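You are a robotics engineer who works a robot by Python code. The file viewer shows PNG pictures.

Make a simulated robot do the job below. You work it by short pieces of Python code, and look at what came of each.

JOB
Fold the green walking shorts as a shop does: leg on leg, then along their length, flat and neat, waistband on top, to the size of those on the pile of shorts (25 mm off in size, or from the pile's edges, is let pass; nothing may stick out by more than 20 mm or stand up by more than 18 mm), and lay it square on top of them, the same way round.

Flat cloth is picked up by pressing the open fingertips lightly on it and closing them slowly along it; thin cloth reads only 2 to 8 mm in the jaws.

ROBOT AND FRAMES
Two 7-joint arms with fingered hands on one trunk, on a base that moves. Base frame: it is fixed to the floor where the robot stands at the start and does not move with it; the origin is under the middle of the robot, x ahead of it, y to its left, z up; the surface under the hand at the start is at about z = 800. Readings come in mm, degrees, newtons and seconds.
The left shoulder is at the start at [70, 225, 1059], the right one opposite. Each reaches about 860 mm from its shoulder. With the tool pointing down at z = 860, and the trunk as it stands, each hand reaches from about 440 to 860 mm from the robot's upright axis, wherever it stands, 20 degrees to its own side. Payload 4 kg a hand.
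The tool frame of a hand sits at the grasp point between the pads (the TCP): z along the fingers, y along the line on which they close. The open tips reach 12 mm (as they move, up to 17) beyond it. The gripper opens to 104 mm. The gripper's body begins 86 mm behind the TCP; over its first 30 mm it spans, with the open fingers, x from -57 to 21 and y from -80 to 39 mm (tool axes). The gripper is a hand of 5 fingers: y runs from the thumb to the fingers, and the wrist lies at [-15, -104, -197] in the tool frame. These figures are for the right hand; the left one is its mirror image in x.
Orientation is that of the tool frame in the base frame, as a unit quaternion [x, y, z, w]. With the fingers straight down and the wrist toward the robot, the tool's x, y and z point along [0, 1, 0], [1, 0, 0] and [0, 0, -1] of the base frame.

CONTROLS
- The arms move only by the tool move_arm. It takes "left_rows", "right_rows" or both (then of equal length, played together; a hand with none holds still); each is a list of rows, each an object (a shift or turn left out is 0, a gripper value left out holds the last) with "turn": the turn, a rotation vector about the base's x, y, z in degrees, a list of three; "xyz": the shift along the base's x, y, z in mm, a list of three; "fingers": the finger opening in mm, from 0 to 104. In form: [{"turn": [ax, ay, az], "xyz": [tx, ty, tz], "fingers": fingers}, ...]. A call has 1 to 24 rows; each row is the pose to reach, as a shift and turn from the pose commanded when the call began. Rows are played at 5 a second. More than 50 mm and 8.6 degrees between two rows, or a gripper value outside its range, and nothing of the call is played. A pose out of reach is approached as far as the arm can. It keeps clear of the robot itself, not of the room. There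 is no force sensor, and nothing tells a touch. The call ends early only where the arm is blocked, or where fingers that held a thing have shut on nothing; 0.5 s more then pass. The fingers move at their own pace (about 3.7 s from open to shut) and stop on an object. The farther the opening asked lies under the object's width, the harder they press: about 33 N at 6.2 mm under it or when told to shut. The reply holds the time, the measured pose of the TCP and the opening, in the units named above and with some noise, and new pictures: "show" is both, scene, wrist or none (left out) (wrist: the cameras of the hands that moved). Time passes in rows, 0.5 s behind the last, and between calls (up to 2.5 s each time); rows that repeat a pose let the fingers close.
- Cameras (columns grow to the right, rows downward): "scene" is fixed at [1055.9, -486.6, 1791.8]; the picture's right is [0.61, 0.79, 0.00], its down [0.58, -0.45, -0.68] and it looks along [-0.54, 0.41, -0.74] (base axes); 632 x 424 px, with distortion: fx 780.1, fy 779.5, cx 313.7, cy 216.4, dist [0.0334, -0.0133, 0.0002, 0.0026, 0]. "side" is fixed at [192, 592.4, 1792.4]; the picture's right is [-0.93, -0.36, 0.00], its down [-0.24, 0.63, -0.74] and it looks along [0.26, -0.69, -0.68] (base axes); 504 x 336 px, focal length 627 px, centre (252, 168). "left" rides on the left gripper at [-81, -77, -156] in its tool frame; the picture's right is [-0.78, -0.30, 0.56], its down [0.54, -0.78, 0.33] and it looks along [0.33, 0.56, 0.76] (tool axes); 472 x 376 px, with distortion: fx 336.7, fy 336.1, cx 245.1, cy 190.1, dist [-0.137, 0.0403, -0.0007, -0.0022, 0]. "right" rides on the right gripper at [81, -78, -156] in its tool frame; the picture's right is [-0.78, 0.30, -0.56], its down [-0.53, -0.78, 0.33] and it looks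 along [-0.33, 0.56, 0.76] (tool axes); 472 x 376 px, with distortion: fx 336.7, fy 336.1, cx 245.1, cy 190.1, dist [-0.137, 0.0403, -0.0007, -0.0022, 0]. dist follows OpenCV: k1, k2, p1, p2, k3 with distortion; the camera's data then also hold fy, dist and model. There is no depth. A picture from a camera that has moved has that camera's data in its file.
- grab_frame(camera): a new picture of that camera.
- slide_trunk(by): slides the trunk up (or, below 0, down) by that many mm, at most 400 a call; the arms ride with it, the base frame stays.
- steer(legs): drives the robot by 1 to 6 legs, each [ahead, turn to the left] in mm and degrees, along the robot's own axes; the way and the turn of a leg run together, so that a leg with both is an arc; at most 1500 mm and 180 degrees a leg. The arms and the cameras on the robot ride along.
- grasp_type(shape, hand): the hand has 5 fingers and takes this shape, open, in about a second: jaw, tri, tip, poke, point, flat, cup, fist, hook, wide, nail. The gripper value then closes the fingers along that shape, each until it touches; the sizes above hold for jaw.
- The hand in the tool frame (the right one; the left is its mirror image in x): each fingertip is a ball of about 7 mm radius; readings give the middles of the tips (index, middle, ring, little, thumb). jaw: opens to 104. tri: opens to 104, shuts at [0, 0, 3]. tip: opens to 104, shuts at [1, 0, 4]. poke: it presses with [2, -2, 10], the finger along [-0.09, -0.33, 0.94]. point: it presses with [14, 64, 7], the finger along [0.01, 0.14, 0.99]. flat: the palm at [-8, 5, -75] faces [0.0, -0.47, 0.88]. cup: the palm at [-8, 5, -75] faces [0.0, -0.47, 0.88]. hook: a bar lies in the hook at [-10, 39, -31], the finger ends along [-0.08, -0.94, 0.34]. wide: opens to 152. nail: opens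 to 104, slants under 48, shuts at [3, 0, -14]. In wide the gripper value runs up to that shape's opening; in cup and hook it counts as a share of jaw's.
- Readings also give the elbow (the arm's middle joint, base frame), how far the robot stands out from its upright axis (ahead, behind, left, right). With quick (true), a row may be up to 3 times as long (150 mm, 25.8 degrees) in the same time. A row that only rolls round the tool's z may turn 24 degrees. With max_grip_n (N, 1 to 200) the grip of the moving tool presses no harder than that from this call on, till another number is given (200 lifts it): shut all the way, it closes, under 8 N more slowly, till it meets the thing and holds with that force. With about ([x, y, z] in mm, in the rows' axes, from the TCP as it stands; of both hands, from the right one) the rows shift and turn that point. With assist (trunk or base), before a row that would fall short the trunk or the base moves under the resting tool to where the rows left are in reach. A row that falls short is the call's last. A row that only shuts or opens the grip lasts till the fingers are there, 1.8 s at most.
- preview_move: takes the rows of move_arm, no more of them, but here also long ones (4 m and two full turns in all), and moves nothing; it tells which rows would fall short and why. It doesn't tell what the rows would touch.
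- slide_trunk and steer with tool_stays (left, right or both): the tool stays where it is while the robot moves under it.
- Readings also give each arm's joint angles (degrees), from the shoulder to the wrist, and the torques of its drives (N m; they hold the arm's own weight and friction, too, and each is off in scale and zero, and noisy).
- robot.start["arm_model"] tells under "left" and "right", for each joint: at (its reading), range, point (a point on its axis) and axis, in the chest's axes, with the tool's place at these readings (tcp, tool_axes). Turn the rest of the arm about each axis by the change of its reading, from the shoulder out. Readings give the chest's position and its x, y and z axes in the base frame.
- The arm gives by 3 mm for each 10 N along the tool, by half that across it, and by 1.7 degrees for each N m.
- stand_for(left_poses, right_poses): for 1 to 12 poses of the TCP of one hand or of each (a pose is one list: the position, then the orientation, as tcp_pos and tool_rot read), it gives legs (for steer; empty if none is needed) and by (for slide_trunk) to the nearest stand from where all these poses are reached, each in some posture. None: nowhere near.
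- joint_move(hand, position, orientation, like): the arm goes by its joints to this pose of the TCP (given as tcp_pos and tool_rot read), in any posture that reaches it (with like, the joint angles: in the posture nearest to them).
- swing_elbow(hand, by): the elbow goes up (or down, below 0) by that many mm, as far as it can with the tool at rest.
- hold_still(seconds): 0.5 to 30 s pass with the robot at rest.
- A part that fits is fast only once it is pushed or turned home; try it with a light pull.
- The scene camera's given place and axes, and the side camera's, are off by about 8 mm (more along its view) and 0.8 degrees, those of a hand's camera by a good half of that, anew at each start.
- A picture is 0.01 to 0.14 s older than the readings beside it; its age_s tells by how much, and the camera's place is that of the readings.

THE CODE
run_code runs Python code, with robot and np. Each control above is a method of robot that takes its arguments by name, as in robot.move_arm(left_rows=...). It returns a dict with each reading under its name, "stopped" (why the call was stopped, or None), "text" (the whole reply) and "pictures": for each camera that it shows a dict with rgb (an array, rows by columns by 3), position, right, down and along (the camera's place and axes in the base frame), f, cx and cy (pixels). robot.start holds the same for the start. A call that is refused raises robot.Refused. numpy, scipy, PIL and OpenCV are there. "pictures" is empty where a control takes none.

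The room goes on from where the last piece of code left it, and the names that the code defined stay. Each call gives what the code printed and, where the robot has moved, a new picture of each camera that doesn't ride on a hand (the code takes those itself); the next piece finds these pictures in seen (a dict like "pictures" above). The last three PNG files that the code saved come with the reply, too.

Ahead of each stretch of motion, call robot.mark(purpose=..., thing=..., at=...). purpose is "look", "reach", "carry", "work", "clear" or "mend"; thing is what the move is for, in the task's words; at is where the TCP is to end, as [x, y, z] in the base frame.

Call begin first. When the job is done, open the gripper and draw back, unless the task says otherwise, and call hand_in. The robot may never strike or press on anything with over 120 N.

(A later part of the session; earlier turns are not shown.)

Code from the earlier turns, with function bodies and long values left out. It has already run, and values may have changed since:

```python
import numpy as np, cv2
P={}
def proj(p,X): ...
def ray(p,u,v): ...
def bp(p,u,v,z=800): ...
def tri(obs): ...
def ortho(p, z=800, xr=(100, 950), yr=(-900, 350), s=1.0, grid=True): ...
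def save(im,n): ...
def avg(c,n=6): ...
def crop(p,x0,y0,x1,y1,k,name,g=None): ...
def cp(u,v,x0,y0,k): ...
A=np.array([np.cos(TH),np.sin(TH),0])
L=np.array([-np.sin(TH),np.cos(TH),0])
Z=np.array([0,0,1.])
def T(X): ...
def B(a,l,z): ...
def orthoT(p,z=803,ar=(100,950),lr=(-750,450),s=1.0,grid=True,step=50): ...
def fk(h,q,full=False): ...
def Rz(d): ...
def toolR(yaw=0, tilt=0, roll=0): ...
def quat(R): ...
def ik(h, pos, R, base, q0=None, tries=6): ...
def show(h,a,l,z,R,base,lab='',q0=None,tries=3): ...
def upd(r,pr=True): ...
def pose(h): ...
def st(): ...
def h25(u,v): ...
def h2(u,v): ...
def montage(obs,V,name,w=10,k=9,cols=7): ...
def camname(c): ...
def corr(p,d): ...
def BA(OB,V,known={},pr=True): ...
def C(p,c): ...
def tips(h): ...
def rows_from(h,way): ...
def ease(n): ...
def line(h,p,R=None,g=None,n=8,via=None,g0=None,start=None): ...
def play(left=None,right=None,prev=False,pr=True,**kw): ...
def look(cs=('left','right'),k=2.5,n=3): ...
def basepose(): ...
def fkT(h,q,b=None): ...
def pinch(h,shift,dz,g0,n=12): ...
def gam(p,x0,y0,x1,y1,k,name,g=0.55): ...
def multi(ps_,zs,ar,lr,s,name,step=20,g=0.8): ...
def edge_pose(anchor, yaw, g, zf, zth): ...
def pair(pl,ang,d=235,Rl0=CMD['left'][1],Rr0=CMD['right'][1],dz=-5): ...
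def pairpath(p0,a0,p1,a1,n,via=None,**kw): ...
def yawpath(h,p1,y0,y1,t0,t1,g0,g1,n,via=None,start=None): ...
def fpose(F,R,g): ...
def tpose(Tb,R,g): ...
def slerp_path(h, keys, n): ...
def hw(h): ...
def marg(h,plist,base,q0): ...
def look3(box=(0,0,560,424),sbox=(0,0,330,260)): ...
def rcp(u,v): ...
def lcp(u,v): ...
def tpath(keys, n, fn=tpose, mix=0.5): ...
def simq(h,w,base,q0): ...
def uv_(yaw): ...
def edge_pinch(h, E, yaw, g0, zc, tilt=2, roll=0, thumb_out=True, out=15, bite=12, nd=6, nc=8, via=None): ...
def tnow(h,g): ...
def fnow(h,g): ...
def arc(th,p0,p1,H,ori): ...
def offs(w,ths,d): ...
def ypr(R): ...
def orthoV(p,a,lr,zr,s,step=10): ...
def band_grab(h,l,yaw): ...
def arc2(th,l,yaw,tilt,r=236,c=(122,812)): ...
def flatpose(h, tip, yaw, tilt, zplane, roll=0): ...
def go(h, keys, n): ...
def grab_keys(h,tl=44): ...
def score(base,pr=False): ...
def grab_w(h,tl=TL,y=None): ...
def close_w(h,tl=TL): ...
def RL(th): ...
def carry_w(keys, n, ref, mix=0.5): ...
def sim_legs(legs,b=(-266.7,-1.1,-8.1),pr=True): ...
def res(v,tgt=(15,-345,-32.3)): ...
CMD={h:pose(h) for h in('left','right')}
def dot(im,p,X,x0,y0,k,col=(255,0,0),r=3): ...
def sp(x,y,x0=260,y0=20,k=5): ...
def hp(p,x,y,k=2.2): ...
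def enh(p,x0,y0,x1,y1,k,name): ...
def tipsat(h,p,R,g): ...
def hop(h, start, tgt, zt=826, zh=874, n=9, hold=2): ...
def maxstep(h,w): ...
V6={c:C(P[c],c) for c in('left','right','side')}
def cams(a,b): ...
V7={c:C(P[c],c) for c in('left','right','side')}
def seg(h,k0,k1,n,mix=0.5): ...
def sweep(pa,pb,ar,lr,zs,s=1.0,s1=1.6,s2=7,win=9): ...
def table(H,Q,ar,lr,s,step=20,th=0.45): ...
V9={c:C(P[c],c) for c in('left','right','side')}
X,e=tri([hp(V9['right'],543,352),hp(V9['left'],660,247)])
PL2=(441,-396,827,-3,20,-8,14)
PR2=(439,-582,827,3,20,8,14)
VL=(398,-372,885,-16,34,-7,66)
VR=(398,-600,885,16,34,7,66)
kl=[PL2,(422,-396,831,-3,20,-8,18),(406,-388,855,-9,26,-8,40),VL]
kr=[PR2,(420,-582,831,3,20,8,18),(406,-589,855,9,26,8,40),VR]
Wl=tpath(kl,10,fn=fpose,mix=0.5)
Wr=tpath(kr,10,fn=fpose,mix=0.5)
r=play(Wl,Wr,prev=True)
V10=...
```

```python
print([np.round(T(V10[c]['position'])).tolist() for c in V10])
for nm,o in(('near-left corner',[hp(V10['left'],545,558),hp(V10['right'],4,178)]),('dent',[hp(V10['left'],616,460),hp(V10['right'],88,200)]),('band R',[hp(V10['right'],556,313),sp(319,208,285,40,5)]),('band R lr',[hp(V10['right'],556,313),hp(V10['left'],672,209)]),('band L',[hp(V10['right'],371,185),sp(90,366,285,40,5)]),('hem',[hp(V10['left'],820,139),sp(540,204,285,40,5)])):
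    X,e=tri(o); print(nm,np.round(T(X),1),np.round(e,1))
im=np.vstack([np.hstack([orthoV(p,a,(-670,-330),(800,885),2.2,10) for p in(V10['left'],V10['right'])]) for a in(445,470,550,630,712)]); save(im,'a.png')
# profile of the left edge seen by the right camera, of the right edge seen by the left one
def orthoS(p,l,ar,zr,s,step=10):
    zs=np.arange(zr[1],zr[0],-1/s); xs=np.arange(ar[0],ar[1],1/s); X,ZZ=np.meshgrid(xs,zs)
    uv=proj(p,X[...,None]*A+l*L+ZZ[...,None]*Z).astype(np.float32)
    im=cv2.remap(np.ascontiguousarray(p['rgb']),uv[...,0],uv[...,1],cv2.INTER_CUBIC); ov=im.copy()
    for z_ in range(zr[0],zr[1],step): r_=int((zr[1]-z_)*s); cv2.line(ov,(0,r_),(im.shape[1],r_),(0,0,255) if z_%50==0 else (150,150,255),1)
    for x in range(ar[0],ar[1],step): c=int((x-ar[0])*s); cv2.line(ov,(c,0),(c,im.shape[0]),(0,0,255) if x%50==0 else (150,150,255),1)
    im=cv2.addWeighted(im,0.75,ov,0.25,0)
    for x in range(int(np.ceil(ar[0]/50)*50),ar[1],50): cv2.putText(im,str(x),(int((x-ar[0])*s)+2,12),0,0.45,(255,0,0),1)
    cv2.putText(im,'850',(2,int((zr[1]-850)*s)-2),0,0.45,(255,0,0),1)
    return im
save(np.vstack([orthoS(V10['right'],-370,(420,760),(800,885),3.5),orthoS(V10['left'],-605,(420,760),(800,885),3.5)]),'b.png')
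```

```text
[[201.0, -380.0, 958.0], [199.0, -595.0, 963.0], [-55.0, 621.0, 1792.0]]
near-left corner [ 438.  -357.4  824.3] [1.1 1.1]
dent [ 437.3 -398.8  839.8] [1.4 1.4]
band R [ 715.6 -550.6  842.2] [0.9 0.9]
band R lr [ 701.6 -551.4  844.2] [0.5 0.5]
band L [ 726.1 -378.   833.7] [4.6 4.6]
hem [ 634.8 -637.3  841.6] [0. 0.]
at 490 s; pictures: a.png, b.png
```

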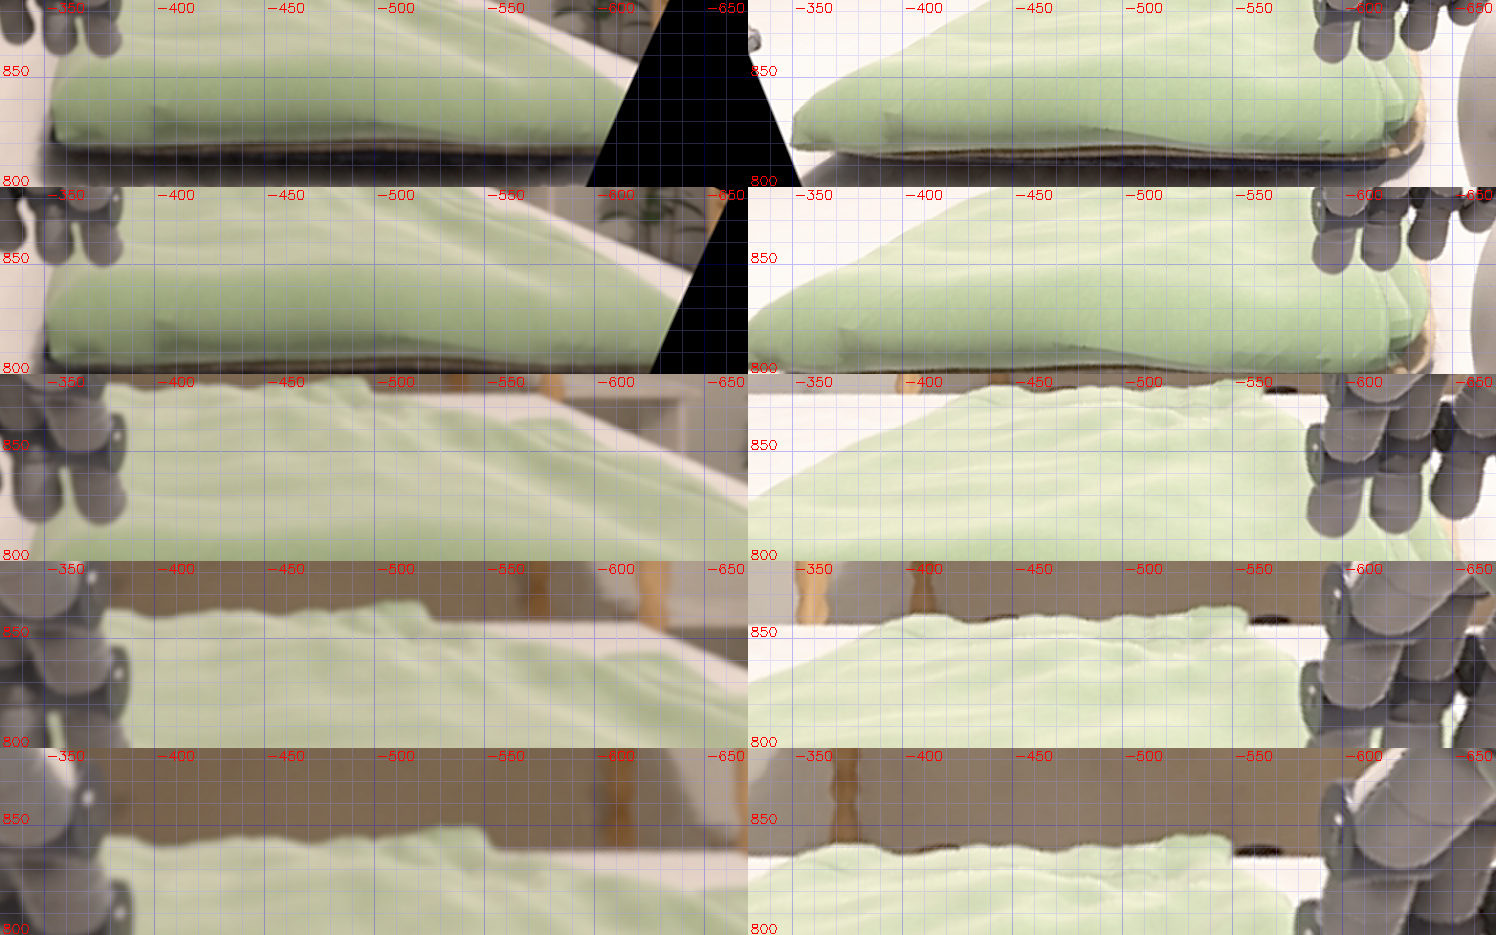

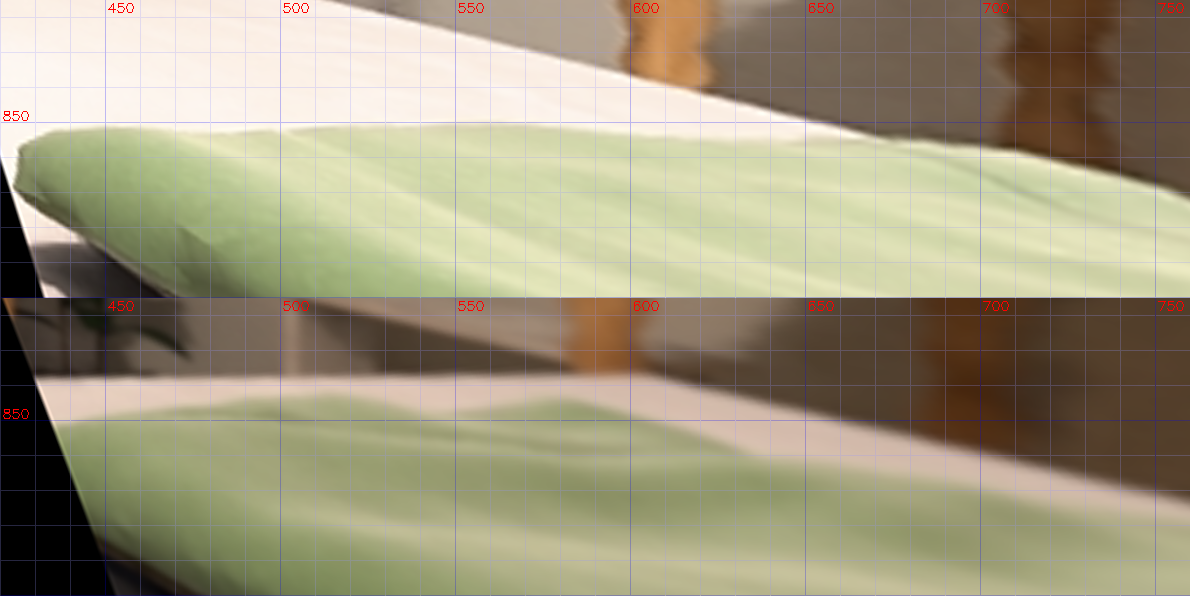

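```python
sdn=C(avg('side',16),'side')
a=orthoT(V6['side'],838,(640,760),(-600,-330),4.0,True,10); b=orthoT(sdn,838,(640,760),(-600,-330),4.0,True,10)
save((255*(np.vstack([a,b])/255.)**0.8).astype(np.uint8),'a.png')
def cr(p): return cv2.resize(p['rgb'][75:140,290:365],None,fx=9,fy=9,interpolation=cv2.INTER_CUBIC)
save((255*(np.hstack([cr(V7['side']),cr(sdn)])/255.)**0.7).astype(np.uint8),'b.png')
```

```text
at 490 s; pictures: a.png, b.png
```

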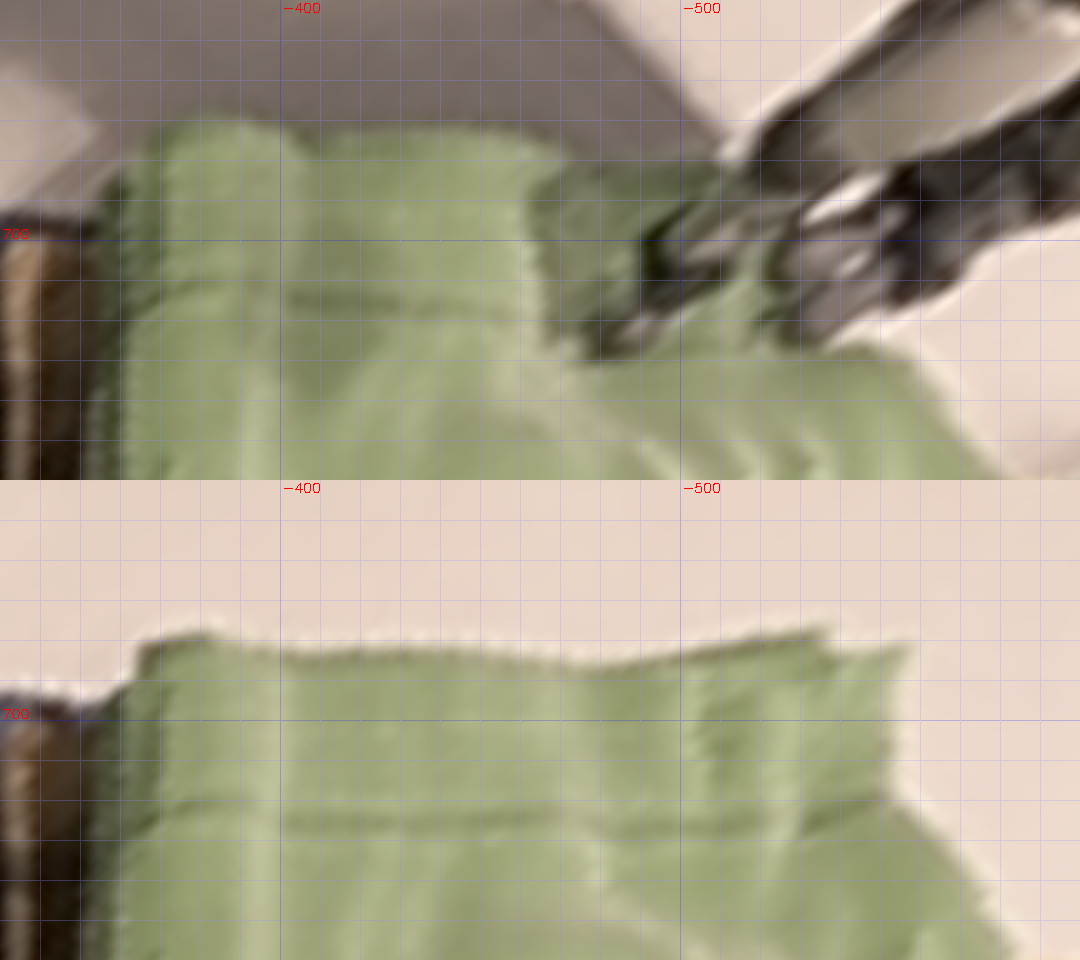

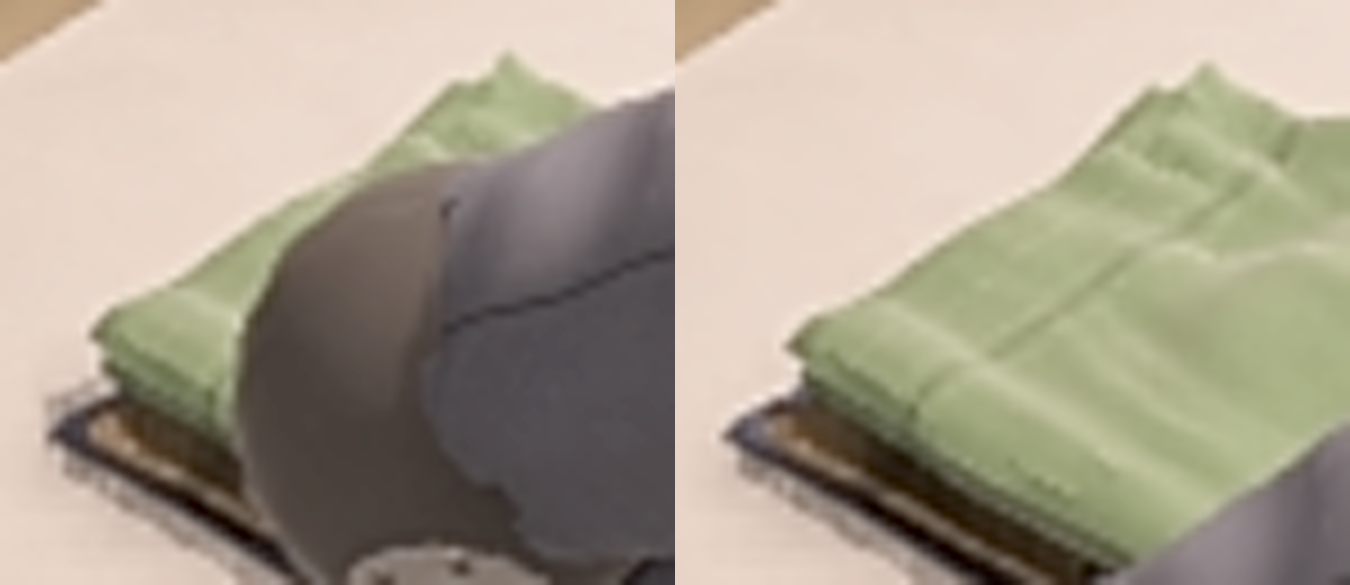

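```python
EL=(400,-300,985,-24,24,-7,100); ER=(385,-640,985,16,24,7,100)
Wl=tpath([VL,EL],9,fn=fpose,mix=0.3); Wr=tpath([VR,ER],9,fn=fpose,mix=0.3)
print(maxstep('left',Wl),maxstep('right',Wr))
r=play(Wl,Wr,prev=True)
if 'every row' in r['text']:
    robot.mark(purpose='clear',thing='the folded green shorts on the pile',at=Wr[-1][0].tolist())
    play(Wl,Wr)
    look(('left','right'),k=2.2,n=6); gam(P['side'],0,0,504,336,2.2,'c.png',0.8)
```

```text
(np.float64(17.412037161551954), np.float64(1.703204398840146)) (np.float64(15.088287778867032), np.float64(1.329990844056479))
left hand would fall short: row 7, 8, 9 (row 7: joint 4 at its end (1 is at the shoulder); short by 9.0 mm and 1.0 degrees; the last pose is in reach with the trunk moved by 50.0 mm; with assist the robot looks for a place from which the rows are in reach)
left fingertips at the last pose, as now bent (base frame): [[235.0, -425.0, 979.0], [248.0, -414.0, 977.0], [260.0, -402.0, 979.0], [269.0, -390.0, 989.0], [189.0, -367.0, 946.0]]
right fingertips at the last pose, as now bent (base frame): [[89.0, -732.0, 980.0], [87.0, -749.0, 978.0], [84.0, -766.0, 979.0], [79.0, -781.0, 989.0], [15.0, -729.0, 947.0]]
at 490 s; pictures: scene, side
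```

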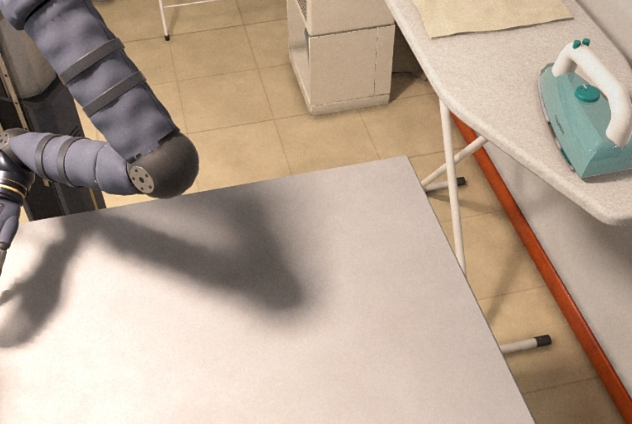

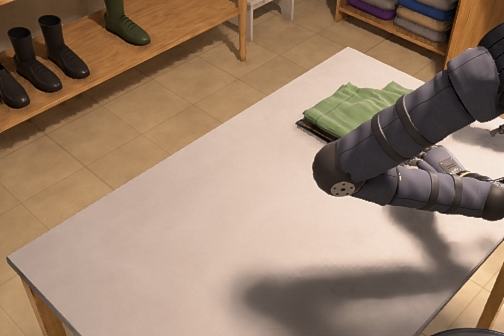

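```python
d=-170*(np.cos(np.radians(-32.1))*A+np.sin(np.radians(-32.1))*L)
robot.mark(purpose='clear',thing='the folded green shorts on the pile',at=(CMD['right'][0]+d).tolist())
r=robot.steer(legs=[[-170,0]]); upd(r); CMD={h:pose(h) for h in('left','right')}
look(('right',),k=2.2,n=8); P['side']=avg('side',12)
VF={c:C(P[c],c) for c in('left','right','side')}
gam(P['side'],285,55,465,190,6,'b.png',0.8)
multi([VF['side']],[820,843],(410,760),(-690,-320),1.7,'c.png',20)
```

```text
t 492.0 stopped None chest [-131.5 -254.1 1302.5] hd -31.9
  left [ 216.2 -270.1  867. ] y [ 0.8  -0.22  0.56] z [ 0.5  -0.27 -0.82] gap 68.1 q [  21.   45. -108.  122.  -57. -104.  118.] tq [4.64, 4.38, 2.42, 5.32, -1.09, -0.4, 0.02] elb [ 235.   39. 1069.]
  right [ 217.1 -518.6  867.2] y [0.8  0.23 0.56] z [ 0.5   0.27 -0.82] gap 65.1 q [ 19.  45. -64. 104.  10.  -3.  34.] tq [8.24, 5.3, 4.72, 5.53, -0.16, 0.99, -0.02] elb [-231. -716. 1072.]
at 492 s; pictures: scene, side, a.png, b.png, c.png
```

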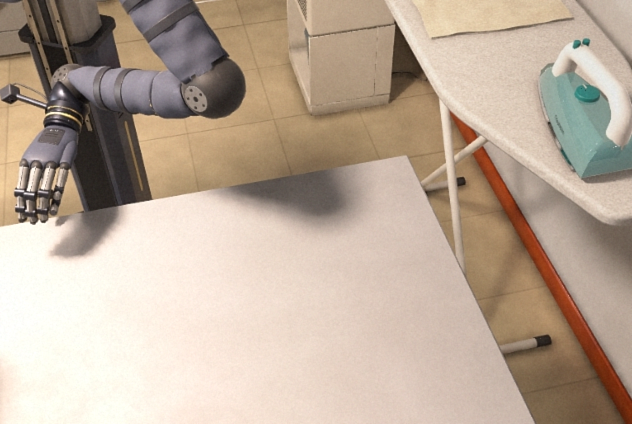

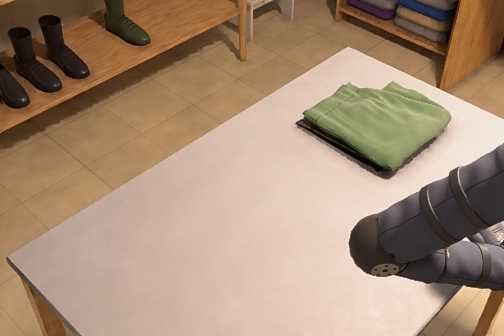

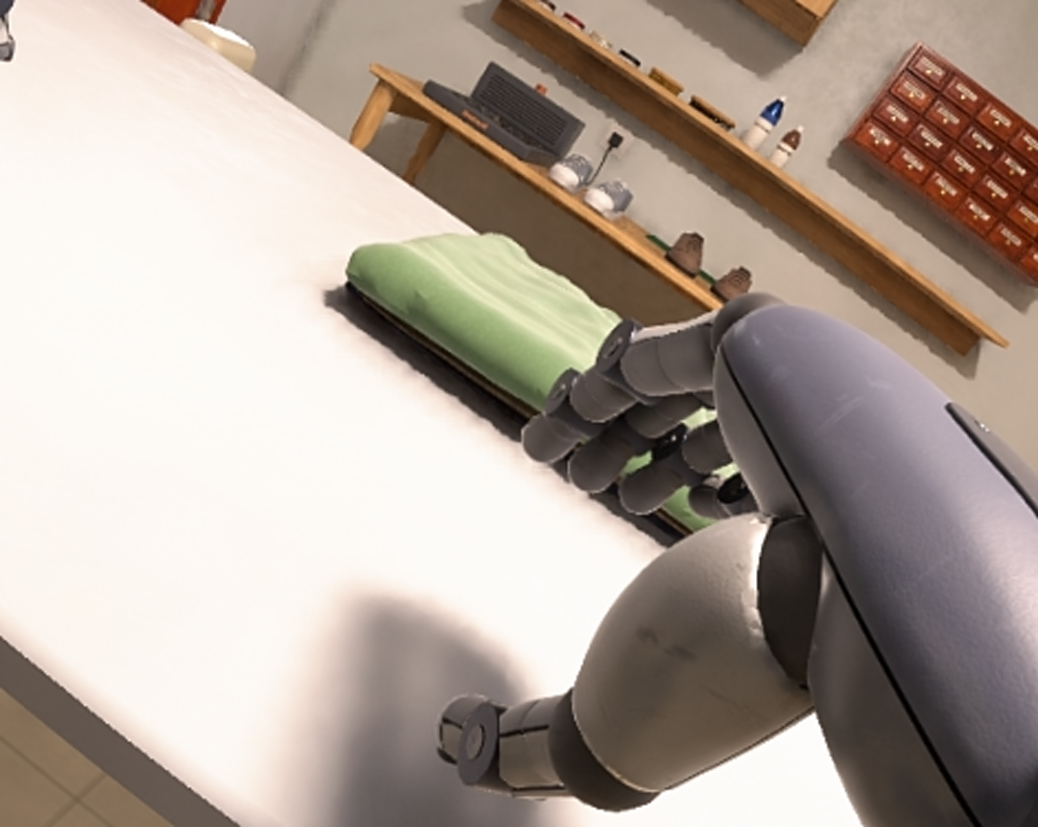

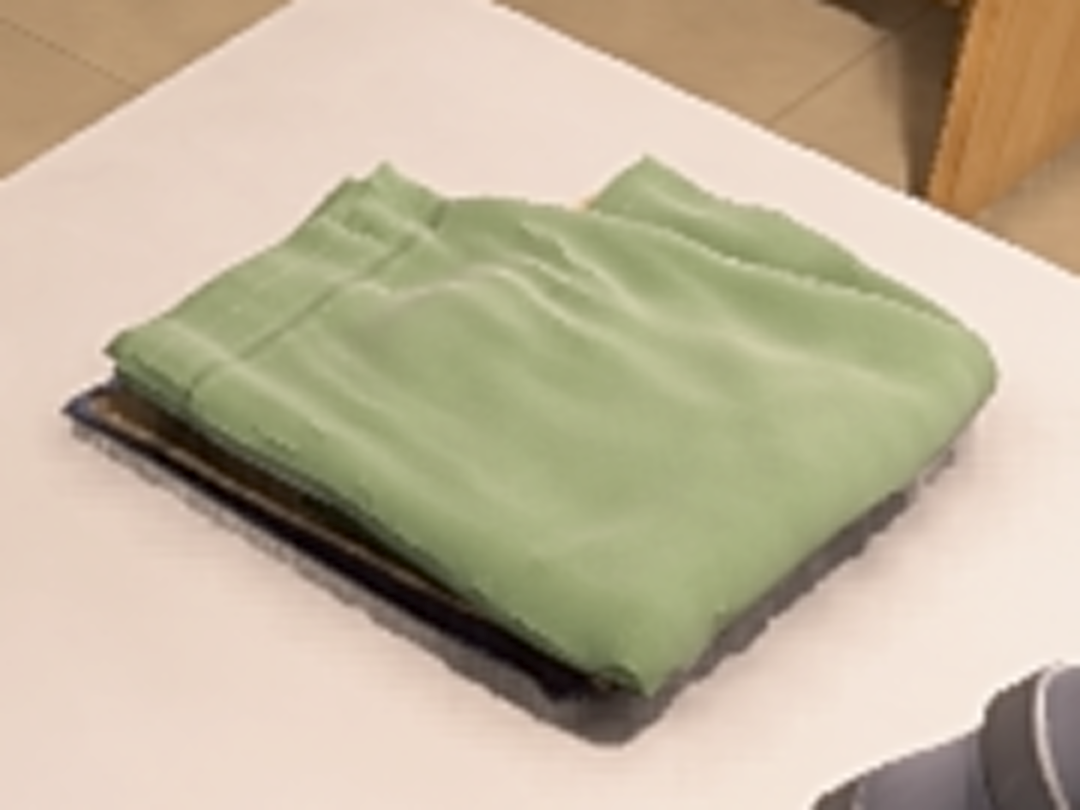

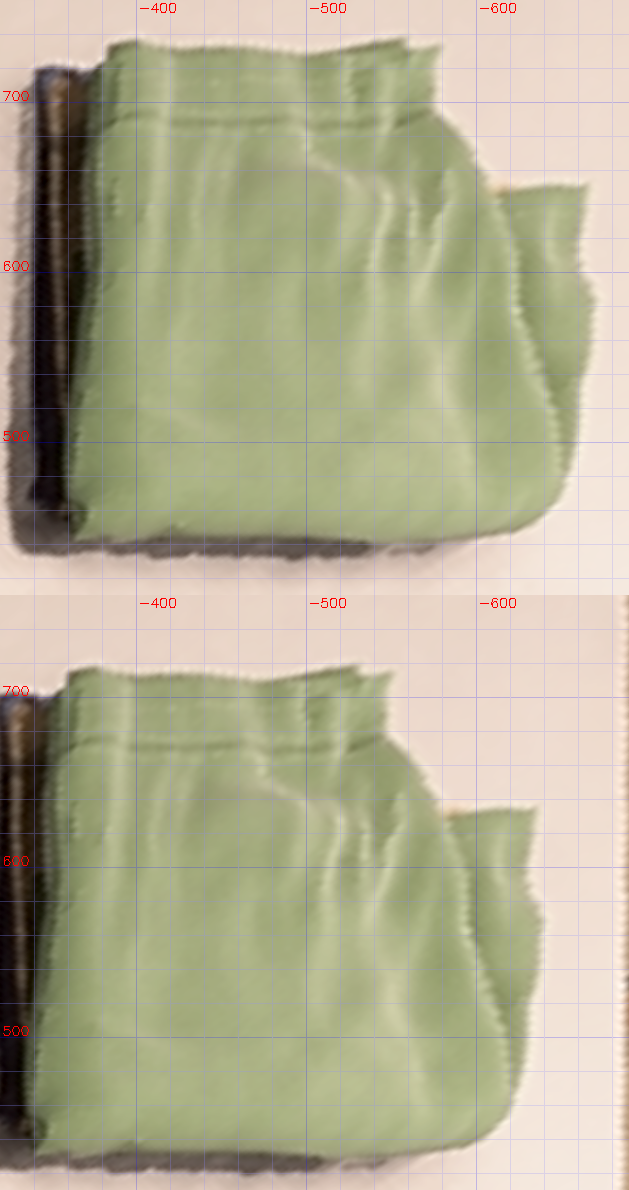

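Request:
hand_in()

```text
Handed in.
```

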